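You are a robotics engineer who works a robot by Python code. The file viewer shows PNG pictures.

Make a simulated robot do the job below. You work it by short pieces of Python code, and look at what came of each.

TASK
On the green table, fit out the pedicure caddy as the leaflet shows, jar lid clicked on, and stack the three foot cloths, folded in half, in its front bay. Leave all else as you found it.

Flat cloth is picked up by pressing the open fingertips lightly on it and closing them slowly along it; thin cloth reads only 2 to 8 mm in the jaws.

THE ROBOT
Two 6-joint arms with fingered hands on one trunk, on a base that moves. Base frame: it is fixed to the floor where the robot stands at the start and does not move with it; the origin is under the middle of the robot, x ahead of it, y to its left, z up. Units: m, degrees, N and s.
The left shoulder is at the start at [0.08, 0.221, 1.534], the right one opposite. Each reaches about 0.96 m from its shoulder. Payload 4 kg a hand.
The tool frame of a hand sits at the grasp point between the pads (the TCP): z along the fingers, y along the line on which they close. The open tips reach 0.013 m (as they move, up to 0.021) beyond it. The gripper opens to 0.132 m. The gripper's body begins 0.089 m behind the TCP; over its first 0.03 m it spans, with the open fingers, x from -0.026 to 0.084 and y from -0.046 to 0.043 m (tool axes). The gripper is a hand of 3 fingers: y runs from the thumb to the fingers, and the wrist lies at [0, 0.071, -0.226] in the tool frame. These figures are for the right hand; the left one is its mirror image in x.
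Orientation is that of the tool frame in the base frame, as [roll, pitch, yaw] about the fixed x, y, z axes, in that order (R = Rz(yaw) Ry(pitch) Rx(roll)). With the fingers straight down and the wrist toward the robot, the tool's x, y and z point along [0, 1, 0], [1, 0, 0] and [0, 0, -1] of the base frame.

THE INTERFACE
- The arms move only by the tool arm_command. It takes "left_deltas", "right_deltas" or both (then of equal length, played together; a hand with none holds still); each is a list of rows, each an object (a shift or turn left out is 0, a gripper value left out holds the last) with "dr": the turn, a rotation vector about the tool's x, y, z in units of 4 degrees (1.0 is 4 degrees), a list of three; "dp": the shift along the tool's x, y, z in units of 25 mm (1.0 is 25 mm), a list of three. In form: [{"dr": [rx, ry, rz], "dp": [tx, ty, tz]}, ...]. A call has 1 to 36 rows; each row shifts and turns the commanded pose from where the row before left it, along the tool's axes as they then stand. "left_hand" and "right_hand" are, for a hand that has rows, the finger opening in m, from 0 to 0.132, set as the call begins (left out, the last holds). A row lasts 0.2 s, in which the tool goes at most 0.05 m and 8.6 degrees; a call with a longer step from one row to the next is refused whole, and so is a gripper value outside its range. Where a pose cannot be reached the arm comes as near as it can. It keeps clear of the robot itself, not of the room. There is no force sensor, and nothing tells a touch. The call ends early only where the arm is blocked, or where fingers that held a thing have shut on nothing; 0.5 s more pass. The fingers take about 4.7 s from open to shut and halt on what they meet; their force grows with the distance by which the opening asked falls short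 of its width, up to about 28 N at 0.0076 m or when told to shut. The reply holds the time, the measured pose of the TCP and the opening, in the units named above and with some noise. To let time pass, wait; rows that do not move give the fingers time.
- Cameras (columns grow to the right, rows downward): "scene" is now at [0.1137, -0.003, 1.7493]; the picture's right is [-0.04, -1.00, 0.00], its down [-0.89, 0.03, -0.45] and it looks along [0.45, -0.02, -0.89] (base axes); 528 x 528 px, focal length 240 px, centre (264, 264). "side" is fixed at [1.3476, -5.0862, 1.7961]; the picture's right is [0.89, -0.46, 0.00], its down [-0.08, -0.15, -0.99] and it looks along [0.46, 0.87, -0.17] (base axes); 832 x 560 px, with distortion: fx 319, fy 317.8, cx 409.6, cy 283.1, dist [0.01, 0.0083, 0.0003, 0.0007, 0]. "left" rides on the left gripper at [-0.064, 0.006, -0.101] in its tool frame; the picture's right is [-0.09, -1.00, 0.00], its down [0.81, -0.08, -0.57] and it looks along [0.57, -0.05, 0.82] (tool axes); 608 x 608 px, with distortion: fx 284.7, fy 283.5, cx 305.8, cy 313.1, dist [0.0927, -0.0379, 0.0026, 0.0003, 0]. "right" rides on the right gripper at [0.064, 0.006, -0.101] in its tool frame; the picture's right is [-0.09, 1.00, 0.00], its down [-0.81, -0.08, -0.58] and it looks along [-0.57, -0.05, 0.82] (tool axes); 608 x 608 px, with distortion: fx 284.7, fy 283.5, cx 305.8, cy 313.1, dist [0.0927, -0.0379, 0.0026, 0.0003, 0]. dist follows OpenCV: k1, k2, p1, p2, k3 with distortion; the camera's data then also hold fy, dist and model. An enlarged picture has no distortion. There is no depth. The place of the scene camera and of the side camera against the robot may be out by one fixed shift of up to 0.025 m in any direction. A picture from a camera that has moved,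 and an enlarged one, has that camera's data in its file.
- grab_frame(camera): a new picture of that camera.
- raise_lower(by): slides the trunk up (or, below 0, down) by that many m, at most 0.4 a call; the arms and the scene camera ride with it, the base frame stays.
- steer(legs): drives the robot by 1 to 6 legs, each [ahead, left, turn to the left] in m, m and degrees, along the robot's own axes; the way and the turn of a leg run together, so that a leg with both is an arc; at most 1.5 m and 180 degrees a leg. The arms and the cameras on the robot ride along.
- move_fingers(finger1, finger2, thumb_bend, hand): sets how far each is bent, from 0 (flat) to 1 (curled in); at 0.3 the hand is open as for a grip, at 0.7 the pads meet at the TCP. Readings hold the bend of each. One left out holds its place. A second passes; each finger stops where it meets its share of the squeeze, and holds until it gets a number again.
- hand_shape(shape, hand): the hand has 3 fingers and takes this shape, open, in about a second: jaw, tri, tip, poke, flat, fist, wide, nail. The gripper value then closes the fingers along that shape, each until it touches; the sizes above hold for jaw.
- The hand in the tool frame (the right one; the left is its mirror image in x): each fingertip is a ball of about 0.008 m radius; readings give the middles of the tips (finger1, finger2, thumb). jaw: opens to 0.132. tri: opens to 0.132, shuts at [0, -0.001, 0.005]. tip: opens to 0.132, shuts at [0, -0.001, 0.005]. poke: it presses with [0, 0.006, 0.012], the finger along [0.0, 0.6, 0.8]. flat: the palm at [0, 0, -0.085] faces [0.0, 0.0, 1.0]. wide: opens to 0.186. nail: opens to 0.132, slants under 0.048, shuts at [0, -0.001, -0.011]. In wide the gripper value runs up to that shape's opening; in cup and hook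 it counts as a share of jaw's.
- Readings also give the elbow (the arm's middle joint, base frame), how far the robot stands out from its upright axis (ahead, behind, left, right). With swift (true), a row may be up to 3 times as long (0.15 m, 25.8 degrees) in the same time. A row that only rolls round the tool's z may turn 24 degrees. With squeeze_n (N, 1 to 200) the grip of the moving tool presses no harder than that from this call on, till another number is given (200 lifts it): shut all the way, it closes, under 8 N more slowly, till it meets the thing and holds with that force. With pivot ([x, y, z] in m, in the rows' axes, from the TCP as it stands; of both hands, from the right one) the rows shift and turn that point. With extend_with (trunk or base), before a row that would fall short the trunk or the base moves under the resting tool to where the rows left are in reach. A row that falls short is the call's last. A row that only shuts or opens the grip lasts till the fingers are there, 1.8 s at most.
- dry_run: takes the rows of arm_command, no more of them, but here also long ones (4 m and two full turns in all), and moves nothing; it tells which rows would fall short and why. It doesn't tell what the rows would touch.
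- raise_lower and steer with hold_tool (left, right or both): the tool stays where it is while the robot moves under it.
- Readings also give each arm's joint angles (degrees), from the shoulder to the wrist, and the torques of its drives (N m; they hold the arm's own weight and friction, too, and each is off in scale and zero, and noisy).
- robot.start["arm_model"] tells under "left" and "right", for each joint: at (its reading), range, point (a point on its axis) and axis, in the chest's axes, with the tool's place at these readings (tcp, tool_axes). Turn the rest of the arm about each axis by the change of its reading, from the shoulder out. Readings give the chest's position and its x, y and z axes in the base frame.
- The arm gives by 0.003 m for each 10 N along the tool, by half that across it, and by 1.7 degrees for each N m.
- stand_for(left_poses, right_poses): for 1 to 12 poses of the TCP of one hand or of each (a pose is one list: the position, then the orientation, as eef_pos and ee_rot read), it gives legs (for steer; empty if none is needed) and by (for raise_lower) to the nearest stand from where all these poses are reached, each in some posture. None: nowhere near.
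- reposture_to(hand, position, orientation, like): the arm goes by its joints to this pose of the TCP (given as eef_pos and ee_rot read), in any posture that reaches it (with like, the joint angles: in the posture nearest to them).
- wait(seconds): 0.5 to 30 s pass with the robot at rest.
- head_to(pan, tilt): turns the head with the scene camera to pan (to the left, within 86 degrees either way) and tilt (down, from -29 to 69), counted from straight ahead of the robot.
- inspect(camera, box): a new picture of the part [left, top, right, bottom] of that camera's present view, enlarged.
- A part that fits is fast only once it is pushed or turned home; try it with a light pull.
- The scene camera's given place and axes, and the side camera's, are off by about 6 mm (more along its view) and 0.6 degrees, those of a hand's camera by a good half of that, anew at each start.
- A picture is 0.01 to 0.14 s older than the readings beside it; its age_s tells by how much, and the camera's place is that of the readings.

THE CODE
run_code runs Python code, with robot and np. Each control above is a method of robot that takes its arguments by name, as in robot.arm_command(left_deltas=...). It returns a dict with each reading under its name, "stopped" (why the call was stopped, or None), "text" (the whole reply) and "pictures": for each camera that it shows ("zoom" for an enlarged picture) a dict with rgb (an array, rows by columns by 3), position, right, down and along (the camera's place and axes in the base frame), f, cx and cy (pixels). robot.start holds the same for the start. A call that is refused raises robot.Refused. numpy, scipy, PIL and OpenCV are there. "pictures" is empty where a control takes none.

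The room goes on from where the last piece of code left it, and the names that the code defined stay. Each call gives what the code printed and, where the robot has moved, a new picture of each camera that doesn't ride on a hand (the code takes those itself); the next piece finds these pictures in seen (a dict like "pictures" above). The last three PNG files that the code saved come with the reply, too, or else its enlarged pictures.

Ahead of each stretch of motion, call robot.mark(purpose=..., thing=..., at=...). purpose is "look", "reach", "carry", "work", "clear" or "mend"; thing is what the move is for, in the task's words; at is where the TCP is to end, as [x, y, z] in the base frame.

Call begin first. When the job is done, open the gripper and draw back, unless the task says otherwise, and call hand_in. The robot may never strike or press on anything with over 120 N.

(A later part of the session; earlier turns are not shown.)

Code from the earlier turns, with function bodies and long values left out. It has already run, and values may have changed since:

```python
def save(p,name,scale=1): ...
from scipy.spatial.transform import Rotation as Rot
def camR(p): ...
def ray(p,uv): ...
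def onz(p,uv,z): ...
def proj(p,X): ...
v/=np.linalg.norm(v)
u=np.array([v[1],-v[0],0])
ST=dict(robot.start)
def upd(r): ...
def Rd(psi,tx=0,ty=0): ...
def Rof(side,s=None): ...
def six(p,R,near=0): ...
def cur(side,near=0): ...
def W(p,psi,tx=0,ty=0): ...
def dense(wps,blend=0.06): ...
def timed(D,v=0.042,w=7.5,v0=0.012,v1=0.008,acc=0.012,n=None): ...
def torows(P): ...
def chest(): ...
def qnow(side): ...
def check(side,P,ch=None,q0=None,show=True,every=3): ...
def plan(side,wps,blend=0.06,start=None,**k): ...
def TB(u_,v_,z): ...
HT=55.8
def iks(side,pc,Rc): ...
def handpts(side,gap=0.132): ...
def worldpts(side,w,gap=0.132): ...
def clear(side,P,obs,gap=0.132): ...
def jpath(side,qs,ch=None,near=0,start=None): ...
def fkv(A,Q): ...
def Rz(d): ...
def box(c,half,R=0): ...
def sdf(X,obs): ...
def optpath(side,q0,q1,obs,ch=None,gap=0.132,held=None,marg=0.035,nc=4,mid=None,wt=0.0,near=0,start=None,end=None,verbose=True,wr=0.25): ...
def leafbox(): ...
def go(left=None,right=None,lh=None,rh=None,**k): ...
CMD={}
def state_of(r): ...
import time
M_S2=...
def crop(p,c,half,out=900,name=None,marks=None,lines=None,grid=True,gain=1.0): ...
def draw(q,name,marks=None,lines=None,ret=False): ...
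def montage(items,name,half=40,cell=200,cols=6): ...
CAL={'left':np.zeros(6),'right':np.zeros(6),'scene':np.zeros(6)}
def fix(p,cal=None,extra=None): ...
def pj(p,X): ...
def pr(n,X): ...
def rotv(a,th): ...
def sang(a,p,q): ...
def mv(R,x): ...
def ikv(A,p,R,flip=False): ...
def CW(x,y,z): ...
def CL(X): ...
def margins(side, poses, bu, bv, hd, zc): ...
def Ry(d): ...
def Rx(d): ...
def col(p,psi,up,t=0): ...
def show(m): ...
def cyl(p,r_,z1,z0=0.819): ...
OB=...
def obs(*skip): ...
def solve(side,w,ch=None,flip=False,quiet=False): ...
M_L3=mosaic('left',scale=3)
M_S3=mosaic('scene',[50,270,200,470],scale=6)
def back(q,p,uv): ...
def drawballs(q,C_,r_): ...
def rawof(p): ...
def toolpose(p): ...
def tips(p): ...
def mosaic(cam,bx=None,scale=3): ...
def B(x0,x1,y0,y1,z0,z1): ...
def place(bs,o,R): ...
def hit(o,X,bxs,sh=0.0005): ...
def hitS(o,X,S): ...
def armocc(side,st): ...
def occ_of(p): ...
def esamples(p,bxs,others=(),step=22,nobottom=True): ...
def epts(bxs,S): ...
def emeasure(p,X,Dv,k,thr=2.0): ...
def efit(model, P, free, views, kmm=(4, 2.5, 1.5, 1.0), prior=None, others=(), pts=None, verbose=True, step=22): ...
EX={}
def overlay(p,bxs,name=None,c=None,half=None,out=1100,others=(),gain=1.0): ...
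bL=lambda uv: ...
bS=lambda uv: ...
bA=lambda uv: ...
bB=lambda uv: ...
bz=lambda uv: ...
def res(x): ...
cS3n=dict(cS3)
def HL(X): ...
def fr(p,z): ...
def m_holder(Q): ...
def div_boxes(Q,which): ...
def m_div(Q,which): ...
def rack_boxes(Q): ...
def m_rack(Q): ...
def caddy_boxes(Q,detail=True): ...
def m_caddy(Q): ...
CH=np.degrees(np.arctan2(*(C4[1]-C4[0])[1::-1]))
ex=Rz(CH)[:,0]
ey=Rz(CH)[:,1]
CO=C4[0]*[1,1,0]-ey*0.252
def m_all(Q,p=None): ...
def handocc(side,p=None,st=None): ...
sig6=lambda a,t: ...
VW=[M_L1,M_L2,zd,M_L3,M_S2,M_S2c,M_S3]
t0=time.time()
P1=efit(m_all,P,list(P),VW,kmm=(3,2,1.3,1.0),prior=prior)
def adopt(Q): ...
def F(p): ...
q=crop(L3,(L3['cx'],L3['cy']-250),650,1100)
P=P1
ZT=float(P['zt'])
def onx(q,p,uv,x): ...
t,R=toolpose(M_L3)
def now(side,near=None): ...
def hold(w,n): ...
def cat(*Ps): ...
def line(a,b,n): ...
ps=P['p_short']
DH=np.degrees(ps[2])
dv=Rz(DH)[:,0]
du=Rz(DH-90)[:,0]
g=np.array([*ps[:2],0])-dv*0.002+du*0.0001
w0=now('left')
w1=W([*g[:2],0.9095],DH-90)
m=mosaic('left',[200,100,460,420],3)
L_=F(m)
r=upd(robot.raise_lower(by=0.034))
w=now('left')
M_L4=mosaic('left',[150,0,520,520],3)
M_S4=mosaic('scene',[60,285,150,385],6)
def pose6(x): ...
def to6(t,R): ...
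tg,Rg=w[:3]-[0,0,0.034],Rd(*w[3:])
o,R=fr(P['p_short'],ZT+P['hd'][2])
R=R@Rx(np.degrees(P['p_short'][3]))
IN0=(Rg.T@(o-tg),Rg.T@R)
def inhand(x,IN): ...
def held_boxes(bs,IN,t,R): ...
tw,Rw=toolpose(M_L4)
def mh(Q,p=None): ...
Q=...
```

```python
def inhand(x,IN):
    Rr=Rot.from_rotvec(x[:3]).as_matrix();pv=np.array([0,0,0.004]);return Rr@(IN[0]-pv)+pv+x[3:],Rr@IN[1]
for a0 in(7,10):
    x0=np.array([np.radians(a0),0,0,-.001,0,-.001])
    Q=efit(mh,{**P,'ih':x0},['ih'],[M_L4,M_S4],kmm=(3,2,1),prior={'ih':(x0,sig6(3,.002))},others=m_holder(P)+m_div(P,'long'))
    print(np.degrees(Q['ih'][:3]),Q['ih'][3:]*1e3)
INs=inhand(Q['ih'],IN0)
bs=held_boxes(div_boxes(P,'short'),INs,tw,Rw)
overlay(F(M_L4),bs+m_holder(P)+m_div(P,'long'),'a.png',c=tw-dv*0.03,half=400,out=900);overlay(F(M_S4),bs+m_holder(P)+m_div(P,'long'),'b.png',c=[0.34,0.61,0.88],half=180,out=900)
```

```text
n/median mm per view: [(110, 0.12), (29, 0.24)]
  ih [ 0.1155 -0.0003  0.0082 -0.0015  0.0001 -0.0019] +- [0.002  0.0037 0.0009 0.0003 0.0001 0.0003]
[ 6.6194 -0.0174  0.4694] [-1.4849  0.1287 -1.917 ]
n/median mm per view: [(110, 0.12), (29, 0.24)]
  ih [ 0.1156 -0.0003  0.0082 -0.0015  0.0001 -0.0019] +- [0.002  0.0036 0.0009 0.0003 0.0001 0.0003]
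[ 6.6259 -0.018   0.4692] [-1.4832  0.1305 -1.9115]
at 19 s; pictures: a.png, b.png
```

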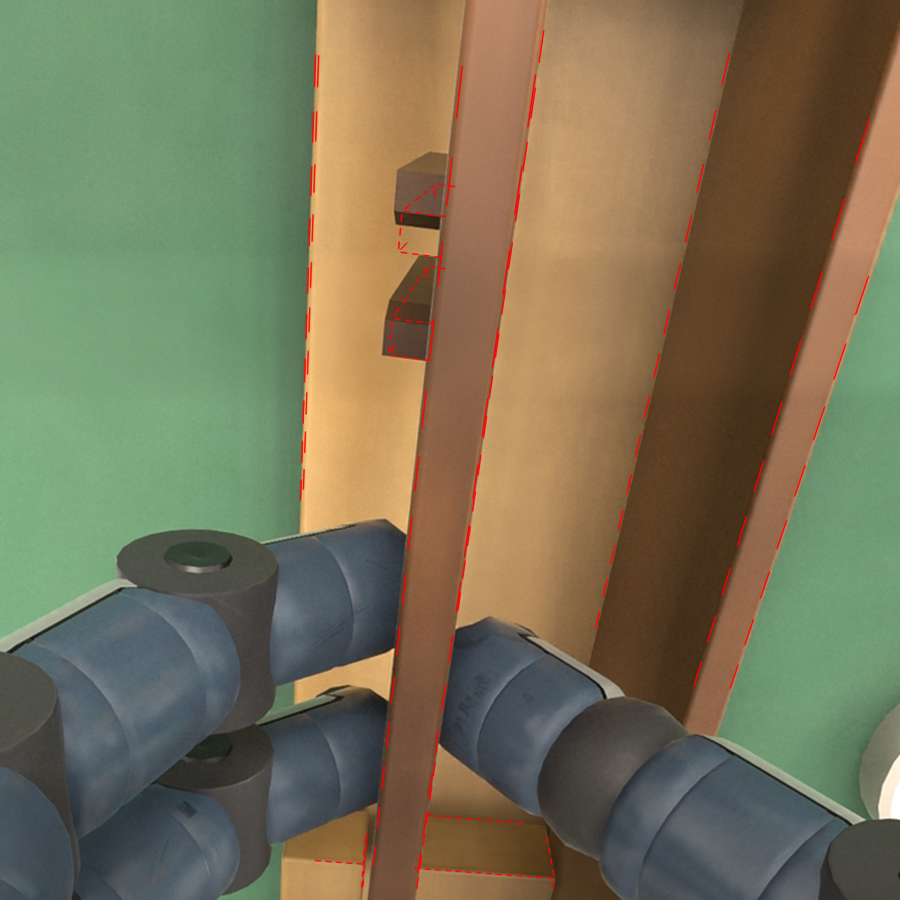

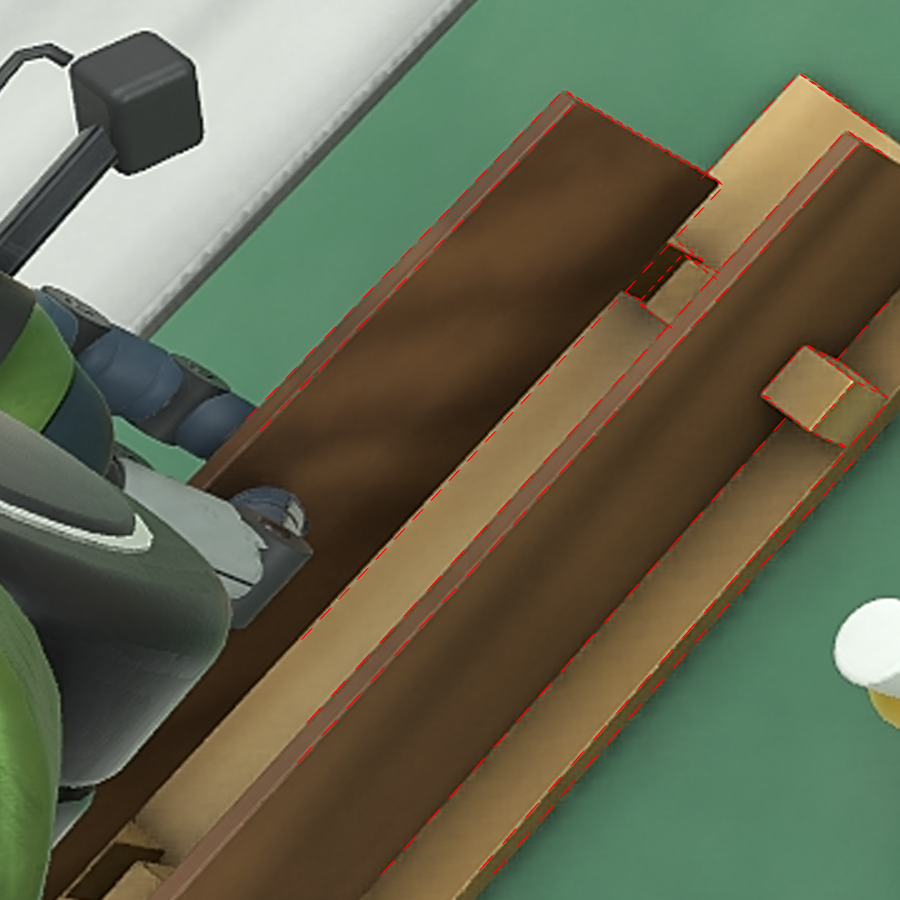

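```python
def setcaddy():
    global CH,ex,ey,CO
    CH=np.degrees(P['cp'][2]);ex=Rz(CH)[:,0];ey=Rz(CH)[:,1];CO=np.array([*P['cp'][:2],0]);OB['caddy']=box(CW(.214,.126,ZT+.025),[.2145,.1262,.025],CH)
setcaddy()
def tool_for(o,R,IN): Rt=R@IN[1].T;return o-Rt@IN[0],Rt
FL=ZT+P['cd'][4]
def short_goal(h): return CW(P['cs'][0],P['cd'][1]/2,FL+h),Rz(CH-90)
t,R=tool_for(*short_goal(0),INs);print(six(t,R,157))
print('ribs in caddy',CL(held_boxes(div_boxes(P,'short'),INs,t,R)[1][0]))
BU,BV=np.meshgrid(np.arange(-0.16,0.03,0.02),np.arange(0.3,0.71,0.02)[::-1],indexing='ij')
zc=1.586
print('short');show(margins('left',[tool_for(*short_goal(h),INs) for h in(0,.03,.06)],BU,BV,HT,zc))
pl=P['p_long']
print('long pick');show(margins('left',col(np.array([*pl[:2],.878]),DH+90,0.04),BU,BV,HT,zc))
print('long place');show(margins('left',[(CW(.156,.169,.878+h),Rd(CH+90)@Rx(-6.6)) for h in(0,.03,.06)],BU,BV,HT,zc))
rp=P['rp'];RH=np.degrees(rp[2]);rv=Rz(RH+90)[:,0];print(RH,rv)
print('rack pick');show(margins('left',col(np.array([*rp[:2],.866])+rv*.027,RH+90,0.02),BU,BV,HT,zc))
print('rack place');show(margins('left',col(CW(.156,.236,.884),CH+90,0.06),BU,BV,HT,zc))
```

```text
[  0.744   -0.0187   0.8773 158.4223   2.5007   6.0545]
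ribs in caddy [0.3028 0.1757 0.8483]
short
      0.7  0.6  0.5  0.4  0.3  
 0.02 ..................112
-0.00 ................12234
-0.02 .............11233456
-0.04 ..........11223345567
-0.06 ...........3344556789
-0.08 ...........3556678899
-0.10 ...........1567889999
-0.12 ............378999999
-0.14 .............49999999
-0.16 .............16999999
long pick
      0.7  0.6  0.5  0.4  0.3  
 0.02 ....24799999999999998
-0.00 ....24689999999999984
-0.02 ....13579999999999841
-0.04 ....1357999999999741.
-0.06 ....13568999999963...
-0.08 ....1246899999852....
-0.10 .....24689998631.....
-0.12 .....246798641.......
-0.14 .....2466531.........
-0.16 .....2421............
long place
      0.7  0.6  0.5  0.4  0.3  
 0.02 ....38999998776655443
-0.00 ....16999987766554433
-0.02 .....4899887665543322
-0.04 .....1699877655433221
-0.06 ......389876654432211
-0.08 ......15987655433211.
-0.10 .......268765443221..
-0.12 ........37765443221..
-0.14 .........4765443211..
-0.16 ..........465543211..
-122.81271879624683 [ 0.8404 -0.5419 -0.    ]
rack pick
      0.7  0.6  0.5  0.4  0.3  
 0.02 444444556678999999999
-0.00 655555566788999999999
-0.02 566666677889999999999
-0.04 157777778899999999999
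-0.06 .14788888999999999999
-0.08 ...369999999999999999
-0.10 ....25799999999999999
-0.12 ......357999999999999
-0.14 .......13468999999999
-0.16 ..........13456778887
rack place
      0.7  0.6  0.5  0.4  0.3  
 0.02 .....26876543321.....
-0.00 ......3776543221.....
-0.02 .......46554321......
-0.04 .......15544321......
-0.06 ........1554321......
-0.08 .........254321......
-0.10 ..........14321......
-0.12 ...........13221.....
-0.14 .............221.....
-0.16 ..............121....
at 19 s; pictures: none, as the robot has not moved
```

```python
def heldpts(bs,IN,r_=0.004,n=5):
    b=np.array(bs[0]);X=np.array([[x,y,z] for x in np.linspace(b[0],b[1],n) for y in ({(b[2]+b[3])/2} if b[3]-b[2]<0.01 else (b[2],b[3])) for z in(b[4],b[5])])
    return np.c_[X@IN[1].T+IN[0],np.full(len(X),r_)]
def bb(bx,pad=0):
    return bx
OB['long']=m_div(P,'long')[0];OB['rack']=box([*P['rp'][:2],ZT+.0215],[.142,.031,.0215],RH);OB['table']=box(TB(0.34,0.78,ZT-.04),[0.34,0.78,0.04],HT);del OB['short']
OB['blue']=cyl(onz(F(M_S3),pj(F(M_S3),[0,0,0])*0+proj(F(M_S3),onz(fix({**seen['scene'],'cam':'scene'}),(84,444),0.83)),0.83),.03,.928)
OB['lid']=cyl(onz(cS3n,(630,918),0.833),.03,.835)
hp_=heldpts(div_boxes(P,'short'),INs)
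w0=now('left');w1=W([0.40,0.37,1.03],160)
D=optpath('left',qnow('left'),solve('left',w1),obs(),gap=0.005,held=hp_,start=w0,end=w1,marg=0.04,nc=5,mid=[np.radians([59,30,48,5,-108,10])])
PL=timed(D,w=7.0,v0=0.006);check('left',PL,every=1)
for w_ in PL[:12]:
    X=hp_[:,:3]@Rd(*w_[3:]).T+w_[:3];Xd=heldpts(div_boxes(P,'short'),INs,n=30)[:,:3]@Rd(*w_[3:]).T+w_[:3];print(X[:,2].min().round(3),sdf(Xd,obs()).min().round(3),end=' | ')
print(robot.dry_run(left_deltas=torows(PL))['text'])
```

```text
q [ 34. -11. 114.  32. -79. 127.] margin [ 73.  55.  33. 132.  36.  45.]
clear [0.012 0.035 0.048 0.048 0.043 0.04  0.041 0.049 0.059 0.059 0.042 0.049 0.071 0.1   0.103 0.093] max tilt 11 len 0.39
0 [ 0.321  0.638  0.913 56.839  0.265 -0.28 ] [  59.   36.   32.   -2. -107.   -2.] elbow [0.2  0.44 1.31] 
1 [ 0.328  0.642  0.921 58.293  0.709 -0.57 ] [  59.   36.   33.   -1. -108.   -1.] elbow [0.21 0.44 1.31] 
2 [ 0.344  0.646  0.936 61.611  1.967 -1.143] [  58.   35.   37.    2. -110.    3.] elbow [0.21 0.43 1.3 ] 
3 [ 0.365  0.647  0.95  66.787  4.294 -1.683] [  57.   34.   42.    6. -111.   10.] elbow [0.21 0.42 1.3 ] 
4 [ 0.383  0.641  0.959 73.027  6.977 -1.741] [  55.   32.   48.   10. -111.   19.] elbow [0.21 0.41 1.29] 
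5 [ 0.398  0.63   0.967 79.513  9.02  -1.229] [  53.   29.   54.   14. -111.   28.] elbow [0.21 0.39 1.28] 
6 [ 0.411  0.615  0.979 86.196 10.192 -0.32 ] [  51.   26.   61.   17. -112.   38.] elbow [0.2  0.38 1.27] 
7 [ 0.42   0.597  0.991 92.965 10.6    0.633] [  50.   24.   67.   21. -112.   48.] elbow [0.2  0.36 1.26] 
8 [ 0.427  0.576  1.002 99.755 10.377  1.307] [  48.   21.   73.   25. -111.   57.] elbow [0.19 0.35 1.25] 
9 [  0.431   0.554   1.011 106.51    9.654   1.614] [  47.   18.   79.   28. -110.   66.] elbow [0.18 0.33 1.24] 
10 [  0.432   0.532   1.017 113.218   8.613   1.74 ] [  46.   15.   84.   31. -108.   74.] elbow [0.17 0.32 1.23] 
11 [  0.432   0.508   1.021 119.899   7.411   1.811] [  44.   12.   89.   33. -105.   83.] elbow [0.16 0.3  1.23] 
12 [  0.429   0.484   1.024 126.579   6.198   1.887] [  43.    8.   94.   35. -102.   90.] elbow [0.14 0.28 1.22] 
13 [  0.425   0.461   1.025 133.276   5.093   1.967] [ 41.   4.  98.  35. -98.  98.] elbow [0.13 0.27 1.22] 
14 [  0.42    0.438   1.025 139.973   4.027   1.934] [ 40.   1. 103.  35. -94. 105.] elbow [0.11 0.25 1.21] 
15 [  0.414   0.417   1.025 146.228   2.973   1.69 ] [ 38.  -3. 106.  34. -89. 112.] elbow [0.09 0.23 1.21] 
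16 [  0.409   0.399   1.026 151.35    2.009   1.275] [ 37.  -6. 109.  33. -86. 117.] elbow [0.08 0.22 1.21] 
17 [  0.405   0.386   1.027 155.338   1.158   0.786] [ 35.  -8. 112.  33. -83. 122.] elbow [0.07 0.21 1.21] 
18 [  0.402   0.376   1.029 158.202   0.472   0.332] [ 35. -10. 113.  32. -81. 125.] elbow [0.06 0.21 1.21] 
19 [  0.4    0.37   1.03 160.     0.     0.  ] [ 34. -11. 114.  32. -79. 127.] elbow [0.05 0.2  1.21] 
left rows 19 worst margin(deg,row,joint) (np.float64(3.3), 7, 4) err 0.0000 max dq 9.8 min elbow z 1.21
0.864 0.015 | 0.872 0.023 | 0.887 0.038 | 0.901 0.052 | 0.909 0.052 | 0.917 0.046 | 0.929 0.044 | 0.942 0.053 | 0.952 0.063 | 0.959 0.06 | 0.964 0.046 | 0.968 0.053 | every row is in reach
left fingertips at the last pose, as now bent (base frame): [[0.395, 0.384, 1.025], [0.387, 0.362, 1.025], [0.407, 0.367, 1.028]]
at 19 s; pictures: scene, side
```

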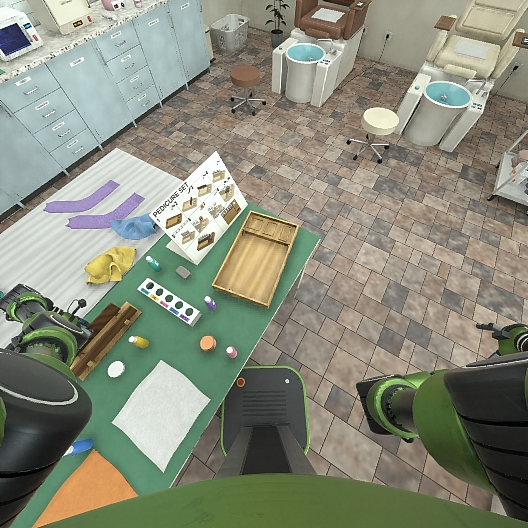

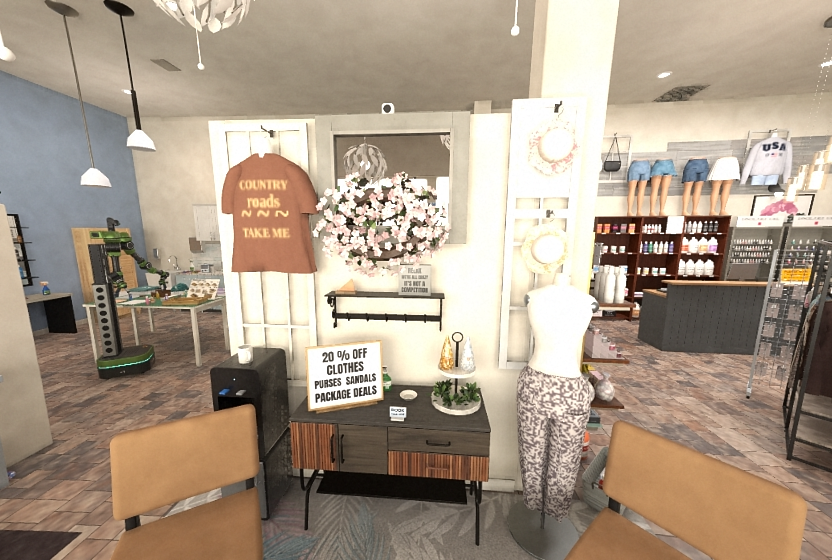

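```python
def leg_to(xy,hd):
    x,y,h=ST['robot x, y, heading'];d=Rz(-h)[:2,:2]@(np.array(xy[:2])-[x,y]);th=(hd-h+180)%360-180
    k=np.sinc(np.radians(th)/2/np.pi);a=Rz(-th/2)[:2,:2]@d/k;return [float(a[0]),float(a[1]),float(th)]
robot.mark(purpose='carry',thing='short divider',at=[0.744,-0.019,0.877])
r=go(PL)
assert not r['stopped']
goal=TB(-0.07,0.46,0);lg=leg_to(goal,HT);print(goal,lg)
r=upd(robot.steer(legs=[lg]));print(r['text'])
```

```text
t 24.2 stopped None
left at [  0.3987   0.3705   1.0302 159.7      0.       0.    ] err [-1.3  0.5  0.2 -0.3  0.   0. ] gap 0.0045 q [34.8, -11.2, 0.0, 114.9, 32.4, -79.8, 125.9]
[ 0.3416 -0.1177  0.    ] [0.256187708239755, -0.27525866808117483, 55.900000000000006]
t: 27.7
left_eef_pos: [0.2518, 0.4204, 1.0298]
left_ee_rot: [180.0, 0.1, -53.6]
left_finger_gap: 0.0045
left_shape: jaw
left_bend: [0.7, 0.7, 0.68]
left_fingertips: [[-0.0134, 0.0089, 0.0035], [0.0121, 0.0083, 0.0048], [-0.0002, -0.0094, 0.0032]]
left_joint angles: [34.8, -11.2, 0.0, 114.8, 32.4, -79.8, 125.9]
left_joint torques: [-2.0, 5.48, 0.22, 7.55, 0.2, 0.45, -0.1]
left_elbow: [0.202, 0.036, 1.212]
right_eef_pos: [0.9746, -0.2836, 1.073]
right_ee_rot: [179.9, 0.1, -61.2]
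right_finger_gap: 0.132
right_shape: jaw
right_bend: [0.3, 0.3, 0.3]
right_fingertips: [[0.0119, 0.0746, 0.0051], [-0.0121, 0.0741, 0.0054], [-0.0002, -0.0752, 0.0043]]
right_joint angles: [80.1, 0.1, 0.0, 110.9, 30.8, -84.7, 132.3]
right_joint torques: [0.97, 8.96, -0.81, 8.08, 0.25, 0.18, 0.06]
right_elbow: [0.605, -0.187, 1.212]
trunk travel left (down, up): [-0.84, 0.0]
robot x, y, heading: [0.3379, -0.117, 56.6]
stands out: [0.46, 0.29, 0.46, 0.7]
chest position: [0.3441, -0.1154, 1.5871]
chest axes: [[0.5498, 0.8353, -0.0016], [-0.8353, 0.5498, 0.001], [0.0017, 0.0008, 1.0]]
head pan, tilt: [-2.2, 62.9]
at 28 s; pictures: scene, side
```

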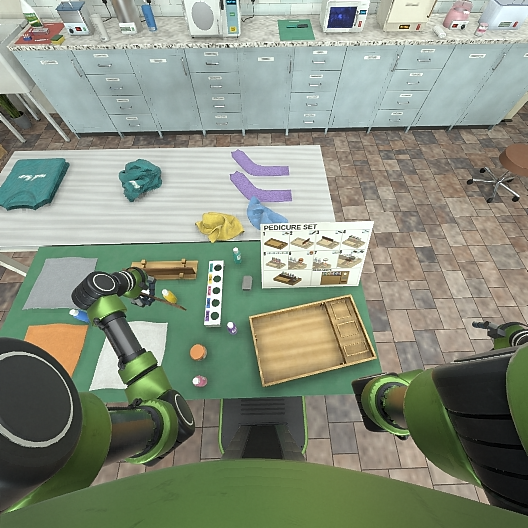

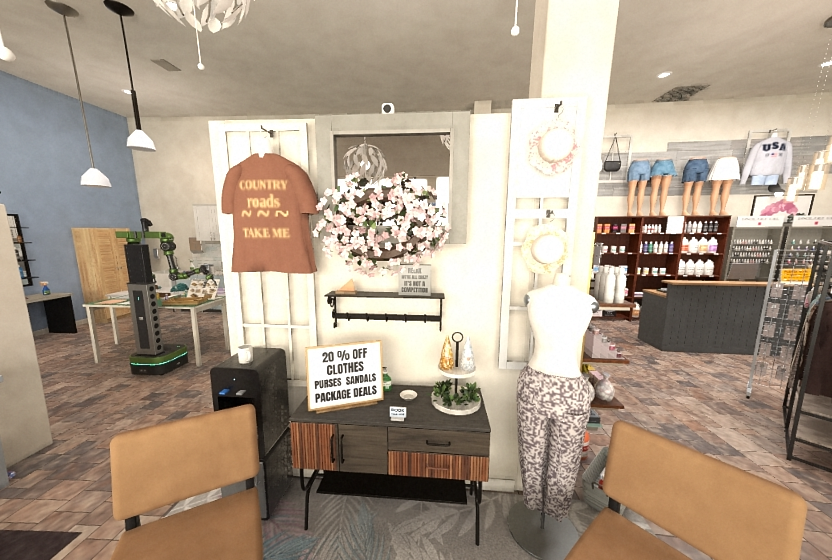

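```python
CMD['left']=cur('left',216);CMD['right']=cur('right',-151)
M_S5=mosaic('scene',[0,215,385,405],6);M_S5['tag']='S5'
M_R5=mosaic('right',scale=3);M_R5['tag']='R5'
M_L5=mosaic('left',scale=3);M_L5['tag']='L5'
def m_static(Q,p=None): return m_holder(Q)+m_div(Q,'long')+m_rack(Q)+m_caddy(Q)
overlay(F(M_S5),m_static(P),'a.png',c=TB(.33,.45,.84),half=(520,400),out=1400)
R5=F(M_R5);overlay(R5,m_static(P),'b.png',c=R5['position']+R5['along'],half=900)
L5=F(M_L5);overlay(L5,m_static(P)+held_boxes(div_boxes(P,'short'),INs,*toolpose(M_L5)),'c.png',c=L5['position']+L5['along'],half=900)
```

```text
at 28 s; pictures: a.png, b.png, c.png
```

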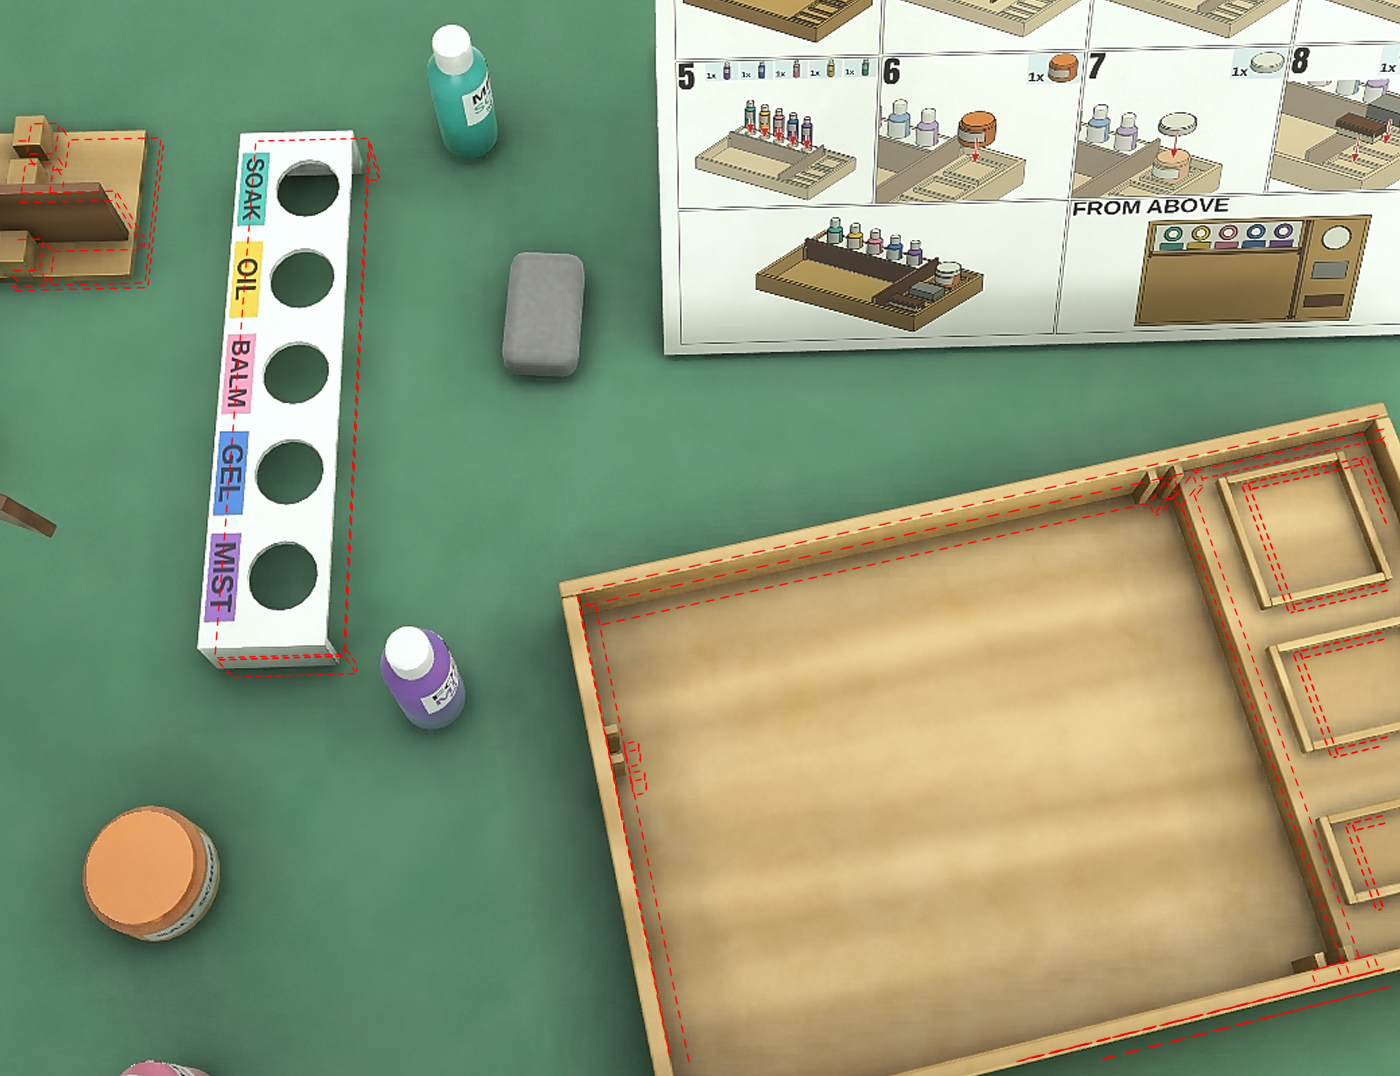

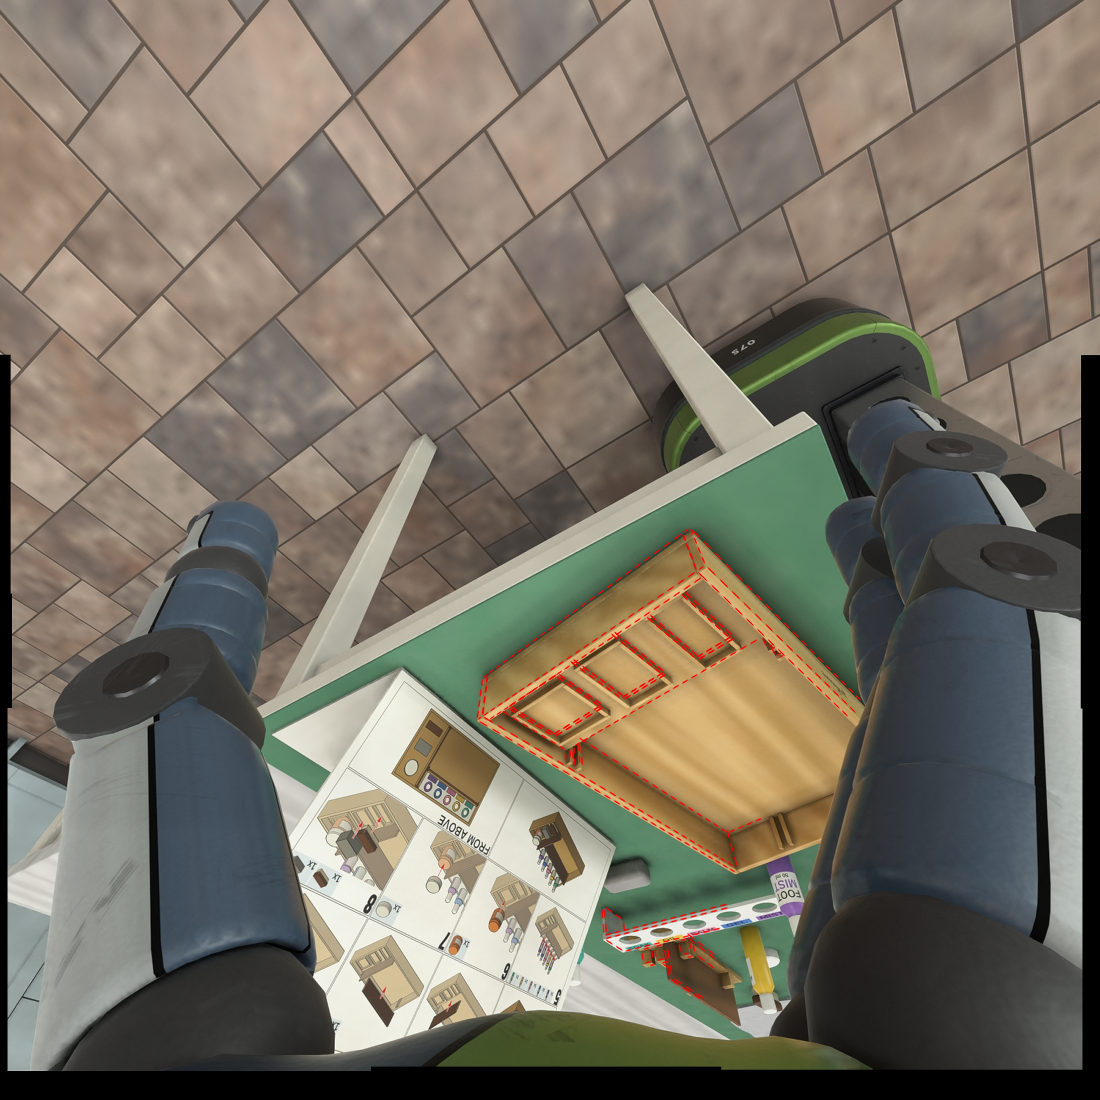

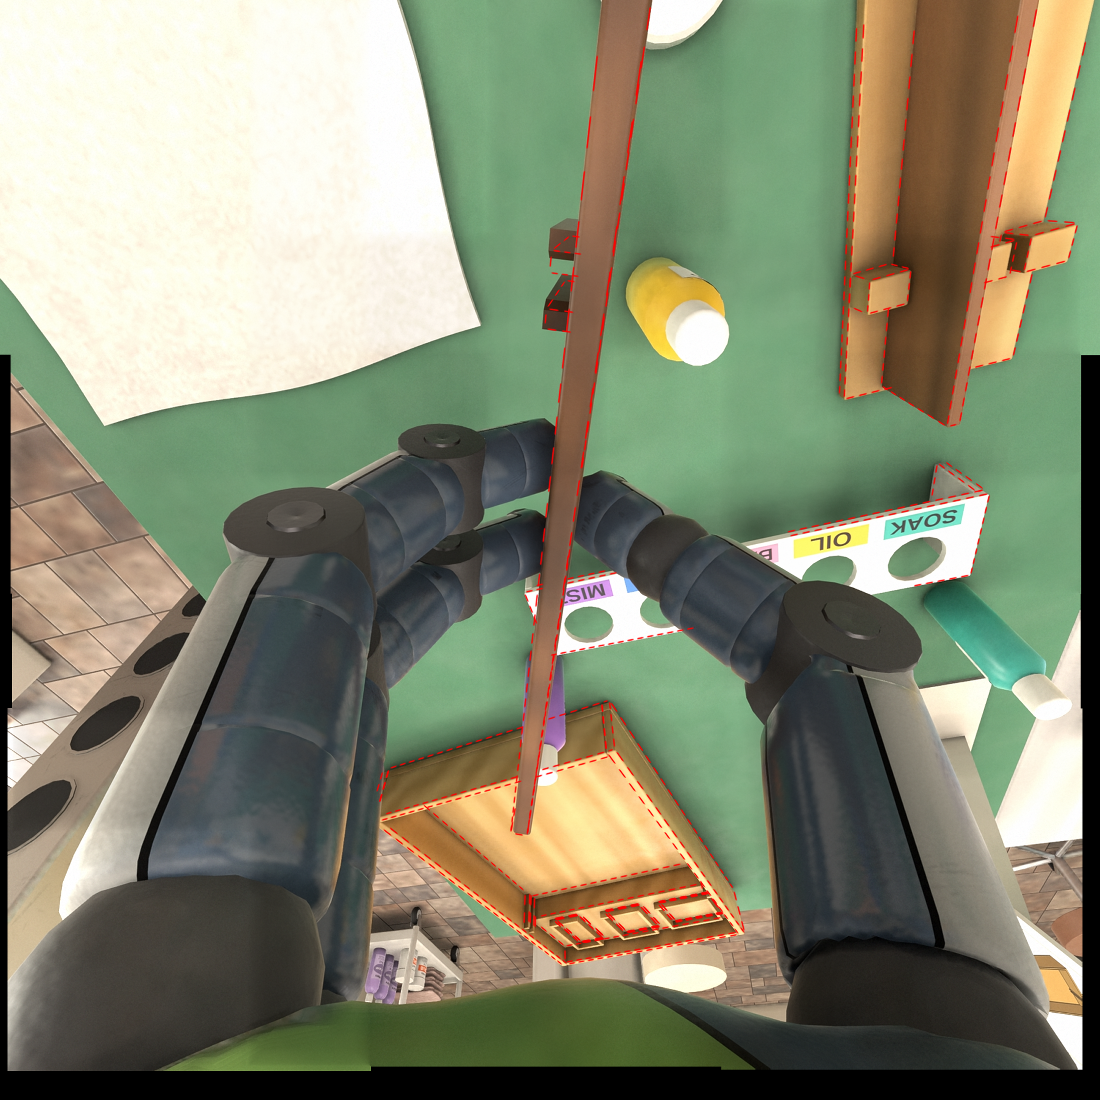

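```python
CAL['shift']=np.zeros(3)
_fix=fix
def fix(p,cal=None,extra=None):
    cal=cal or CAL
    if p['cam']=='scene':
        e=np.zeros(6) if extra is None else np.array(extra,float).copy();e[3:]+=cal['shift'];extra=e
    return _fix(p,cal,extra)
Q=efit(lambda Q,p:m_rack(Q)+m_holder(Q)+m_div(Q,'long')+place(caddy_boxes(Q,False)[:4],*fr(Q['cp'],Q['zt'])),{**P,'ex_S5':np.r_[0,0,0,-(0.005*u+0.008*v)*-1*-1]},['ex_S5'],[M_S5],kmm=(6,4,2.5,1.5,1),prior={'ex_S5':(0,sig6(.3,.015))})
EX['S5']=Q['ex_S5']
Q=efit(lambda Q,p:m_caddy(Q)+m_rack(Q),{**P,'cal_right':np.zeros(6)},['cal_right'],[M_R5],kmm=(4,3,2,1.5,1),prior={'cal_right':(0,sig6(.35,.003))});CAL['right']=Q['cal_right']
overlay(F(M_S5),m_static(P),'a.png',c=CW(.3,.126,.85),half=(260,260),out=1100)
overlay(F(M_R5),m_static(P),'b.png',c=CW(.3,.126,.85),half=(330,330),out=1100)
zz=robot.inspect(camera='right',box=[270,370,370,470])['pictures']['zoom'];save(zz,'c.png',1.6)
```

```text
n/median mm per view: [(368, 0.15)]
  ex_S5 [-0.0646 -0.0057  0.0361  4.9616 -7.8652  0.2453] +- [0.0709 0.0917 0.0144 1.5249 1.1828 0.6497]
n/median mm per view: [(307, 0.29)]
  cal_right [-0.0352 -0.0486 -0.3039 -0.7393 -1.2007  0.6903] +- [0.0383 0.0634 0.0384 0.5504 0.2762 0.5569]
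at 28 s; pictures: a.png, b.png, c.png
```

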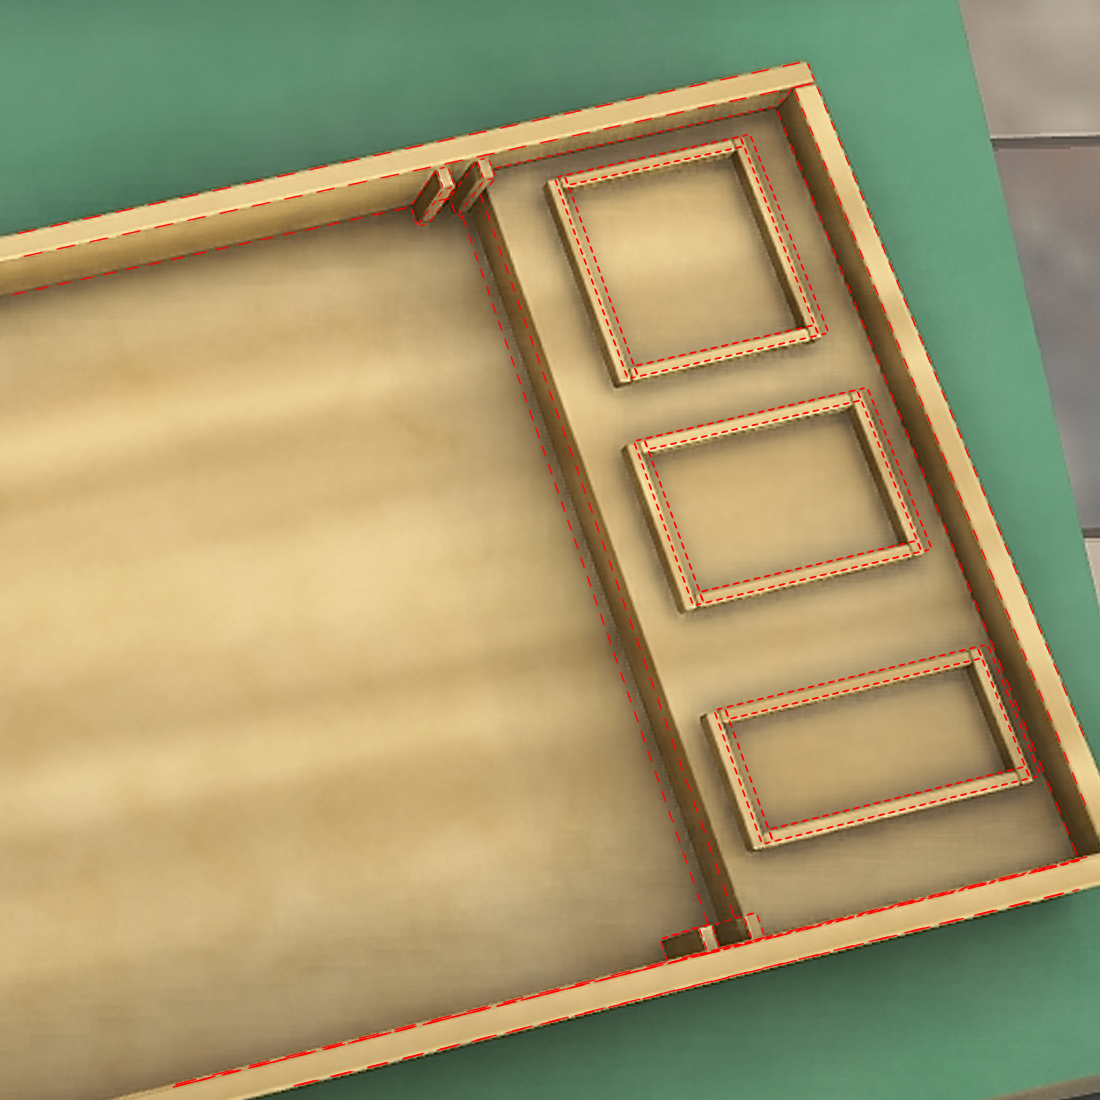

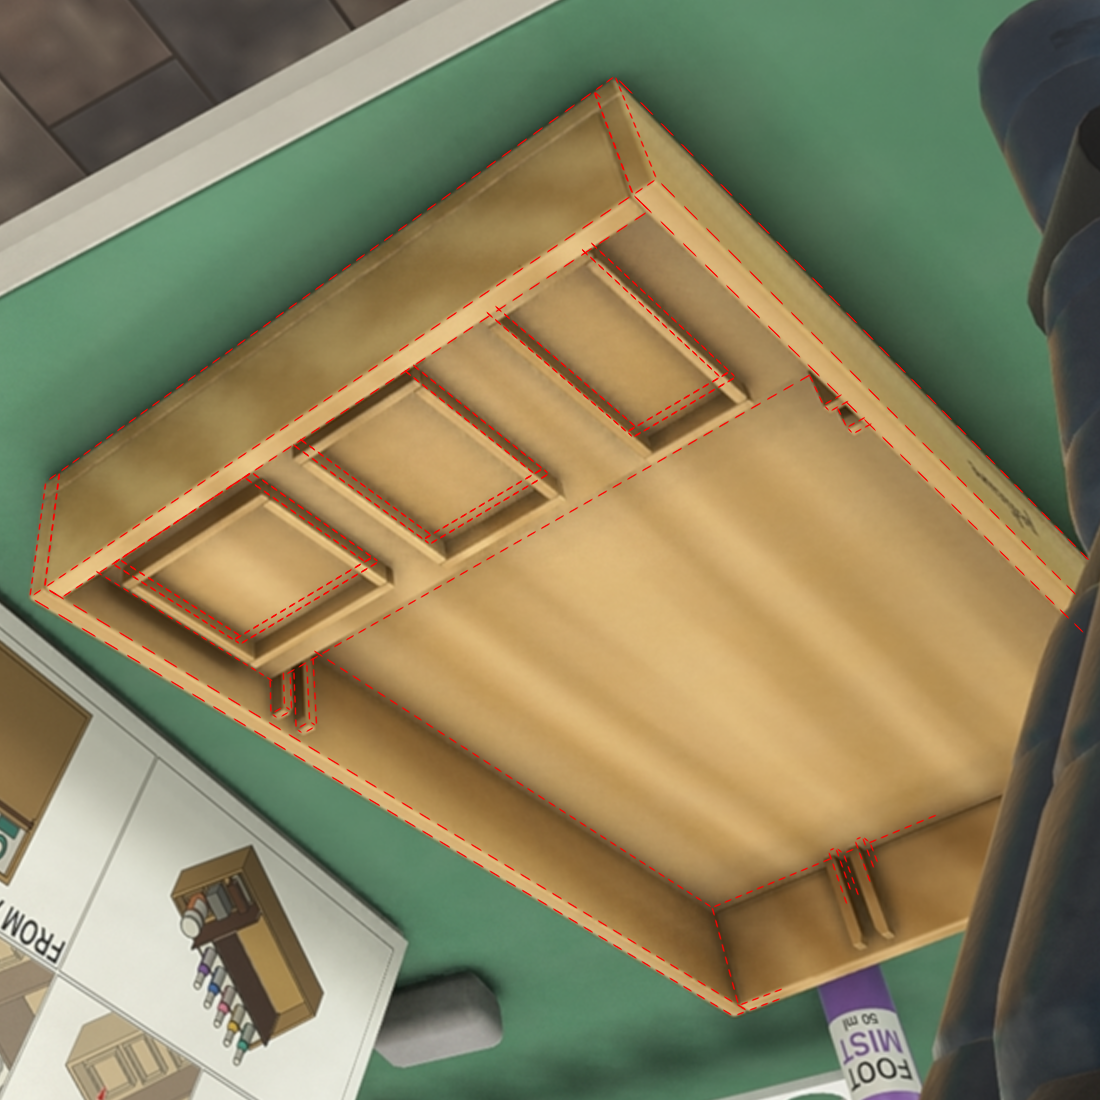

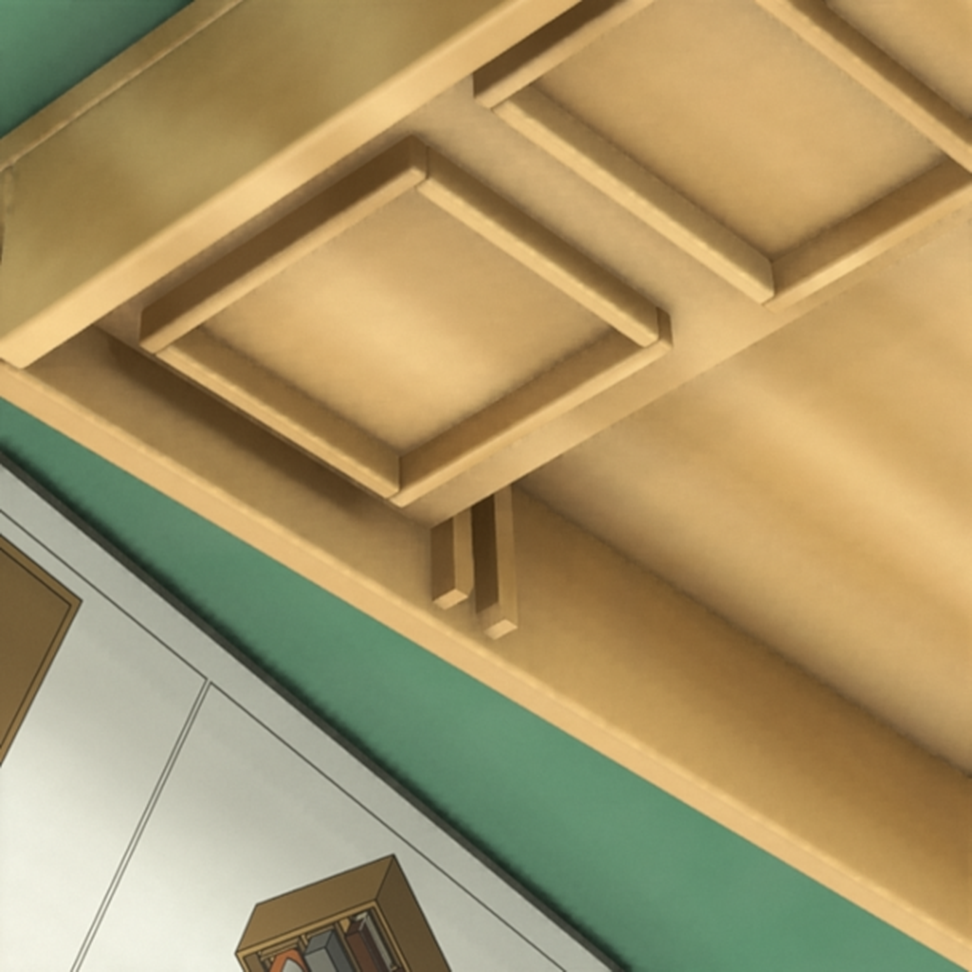

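```python
P['cpl']=np.array([.3175,.031,.038,.003])
for k in('pk1','pk2','pk3'):P[k][0]=.3700;P[k][1]-=0.0006
# split the head camera's offset into a fixed world shift and a mount offset
d=EX['S5'][3:];A_=(np.eye(3)-Rz(56.7));sh=np.linalg.lstsq(A_,d,rcond=None)[0];print(sh)
CAL['shift']=sh;CAL['scene']=CAL['scene'].copy();CAL['scene'][3:]-=camR(M_S2).T@sh;EX['S5']=np.zeros(6)
P.update(cal_left=CAL['left'],cal_right=CAL['right'],cal_scene=CAL['scene'],cal_shift=CAL['shift'],ex_S5=np.zeros(6),ex_R5=np.zeros(6),ex_L5=np.zeros(6))
prior={k:(P[k].copy(),0.003) for k in P if k[:3] not in('cal','ex_')}
for k in('hp','rp','cp','p_long','p_short'):prior[k]=(P[k].copy(),0.02)
prior.update(cal_left=(0,sig6(.35,.003)),cal_right=(0,sig6(.35,.003)),cal_scene=(0,sig6(.6,.006)),cal_shift=(0,0.015))
for k in('L1','L2','L3','L5','R5'):prior['ex_'+k]=(0,sig6(.08,.0006))
for k in('S2','S3','S5'):prior['ex_'+k]=(0,sig6(.03,.0003))
early={'L1','L2','L3','S2','S3'}
def m_all2(Q,p): return m_static(Q)+(m_div(Q,'short') if p['tag'] in early else [])
t0=time.time();P2=efit(m_all2,P,list(P),VW+[M_S5,M_R5,M_L5],kmm=(2,1.3,1.0),prior=prior,others=held_boxes(div_boxes(P,'short'),INs,*toolpose(M_L5)));print(time.time()-t0)
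adopt(P2);P=P2;ZT=float(P['zt']);setcaddy()
overlay(F(M_S5),m_static(P),'a.png',c=CW(.33,.126,.85),half=(230,230),out=1000)
overlay(F(M_R5),m_static(P),'b.png',c=CW(.33,.126,.85),half=(280,280),out=1000)
```

```text
[0.0098 0.0007 0.    ]
n/median mm per view: [(202, 0.07), (649, 0.09), (223, 0.09), (337, 0.15), (420, 0.16), (326, 0.18), (187, 0.14), (671, 0.17), (341, 0.29), (483, 0.18)]
  zt 0.8221 +- 0.0019
  hp [0.4077 0.5011 2.5648] +- [0.0004 0.0003 0.0017]
  hd [0.2999 0.09   0.0064 0.0263] +- [0.0005 0.0002 0.001  0.001 ]
  hb [0.052  0.0677 0.2323 0.2477] +- [0.0002 0.0002 0.0004 0.0005]
  hy [0.0188 0.0272 0.0648 0.0713] +- [0.0003 0.0002 0.0002 0.0002]
  dv [0.062  0.0055] +- [0.0002 0.0001]
  Ll 0.2946 +- 0.0009
  Ls 0.2341 +- 0.001
  rb [-0.0443  0.0063  0.0037  0.0058  0.0404] +- [0.0005 0.0004 0.0003 0.0002 0.0011]
  p_long [ 0.2945  0.6023  2.565  -0.0045] +- [0.0005 0.0005 0.0017 0.0013]
  p_short [ 0.3188  0.6396  2.5657 -0.0085] +- [0.0006 0.0005 0.0018 0.0016]
  rd [0.2817 0.0619 0.0424 0.0044 0.0043] +- [0.0004 0.0001 0.001  0.0001 0.0002]
  rp [ 0.4467  0.388  -2.1435] +- [0.0004 0.0004 0.0018]
  cd [0.4266 0.2524 0.0499 0.0078 0.0059] +- [0.0007 0.0004 0.001  0.0001 0.001 ]
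  cp [ 0.4105 -0.0213 -0.3833] +- [0.0009 0.0008 0.0017]
  cs [0.3074 0.1685 0.0096 0.0039 0.0061 0.0466] +- [0.0005 0.0004 0.0004 0.0003 0.0002 0.001 ]
  cpl [0.3177 0.0316 0.0382 0.0035] +- [0.0005 0.001  0.001  0.0001]
  pk1 [0.3688 0.2018 0.0598 0.06  ] +- [0.0006 0.0003 0.0003 0.0003]
  pk2 [0.3689 0.1246 0.07   0.0439] +- [0.0006 0.0002 0.0003 0.0003]
  pk3 [0.369  0.0502 0.0801 0.0316] +- [0.0006 0.0001 0.0004 0.0002]
  cal_left [ 0.007  -0.0208 -0.1034 -2.7132  3.1198  1.9487] +- [0.0492 0.0716 0.0885 0.416  1.0917 1.4895]
  cal_scene [ 0.1289 -0.4276 -0.9509 -3.7463 -0.6699  0.0163] +- [0.0408 0.0691 0.0886 1.1217 2.6852 4.9877]
  ex_L1 [ 0.0745  0.016  -0.0106  0.2034 -0.222   0.4041] +- [0.0581 0.0622 0.0505 0.5128 0.509  0.3962]
  ex_L2 [ 0.0614 -0.0107 -0.0007  0.3302 -0.0235 -0.1839] +- [0.0494 0.0546 0.043  0.4644 0.4537 0.365 ]
  ex_L3 [ 0.1114 -0.0007  0.0193 -0.3113  0.2797 -0.165 ] +- [0.0673 0.0661 0.0491 0.5207 0.5321 0.3778]
  ex_S2 [-0.0014  0.0008 -0.0006 -0.0058 -0.0196  0.0239] +- [0.0225 0.0231 0.0215 0.2819 0.2836 0.2593]
  ex_S3 [-0.     -0.0033  0.0047  0.0173  0.0264 -0.0219] +- [0.0228 0.0237 0.0248 0.2821 0.2838 0.2891]
  cal_right [-0.0178 -0.1497 -0.1935  1.5138 -0.7597  0.4281] +- [0.0865 0.11   0.1167 1.7937 1.6077 1.8438]
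Traceback (most recent call last):
  File "code39", line 14, in <module>
    t0=time.time();P2=efit(m_all2,P,list(P),VW+[M_S5,M_R5,M_L5],kmm=(2,1.3,1.0),prior=prior,others=held_boxes(div_boxes(P,'short'),INs,*toolpose(M_L5)));print(time.time()-t0)
                      ~~~~^^^^^^^^^^^^^^^^^^^^^^^^^^^^^^^^^^^^^^^^^^^^^^^^^^^^^^^^^^^^^^^^^^^^^^^^^^^^^^^^^^^^^^^^^^^^^^^^^^^^^^^^^^^^^^^^^^^^^^^^^^^^^^
  File "code26", line 116, in efit
    print(' ',k,(Q[k]*sc).round(4),'+-',(SD[k]*sc).round(4))
                 ~~~~^~~
ValueError: operands could not be broadcast together with shapes (3,) (6,)
at 28 s; pictures: none, as the robot has not moved
```

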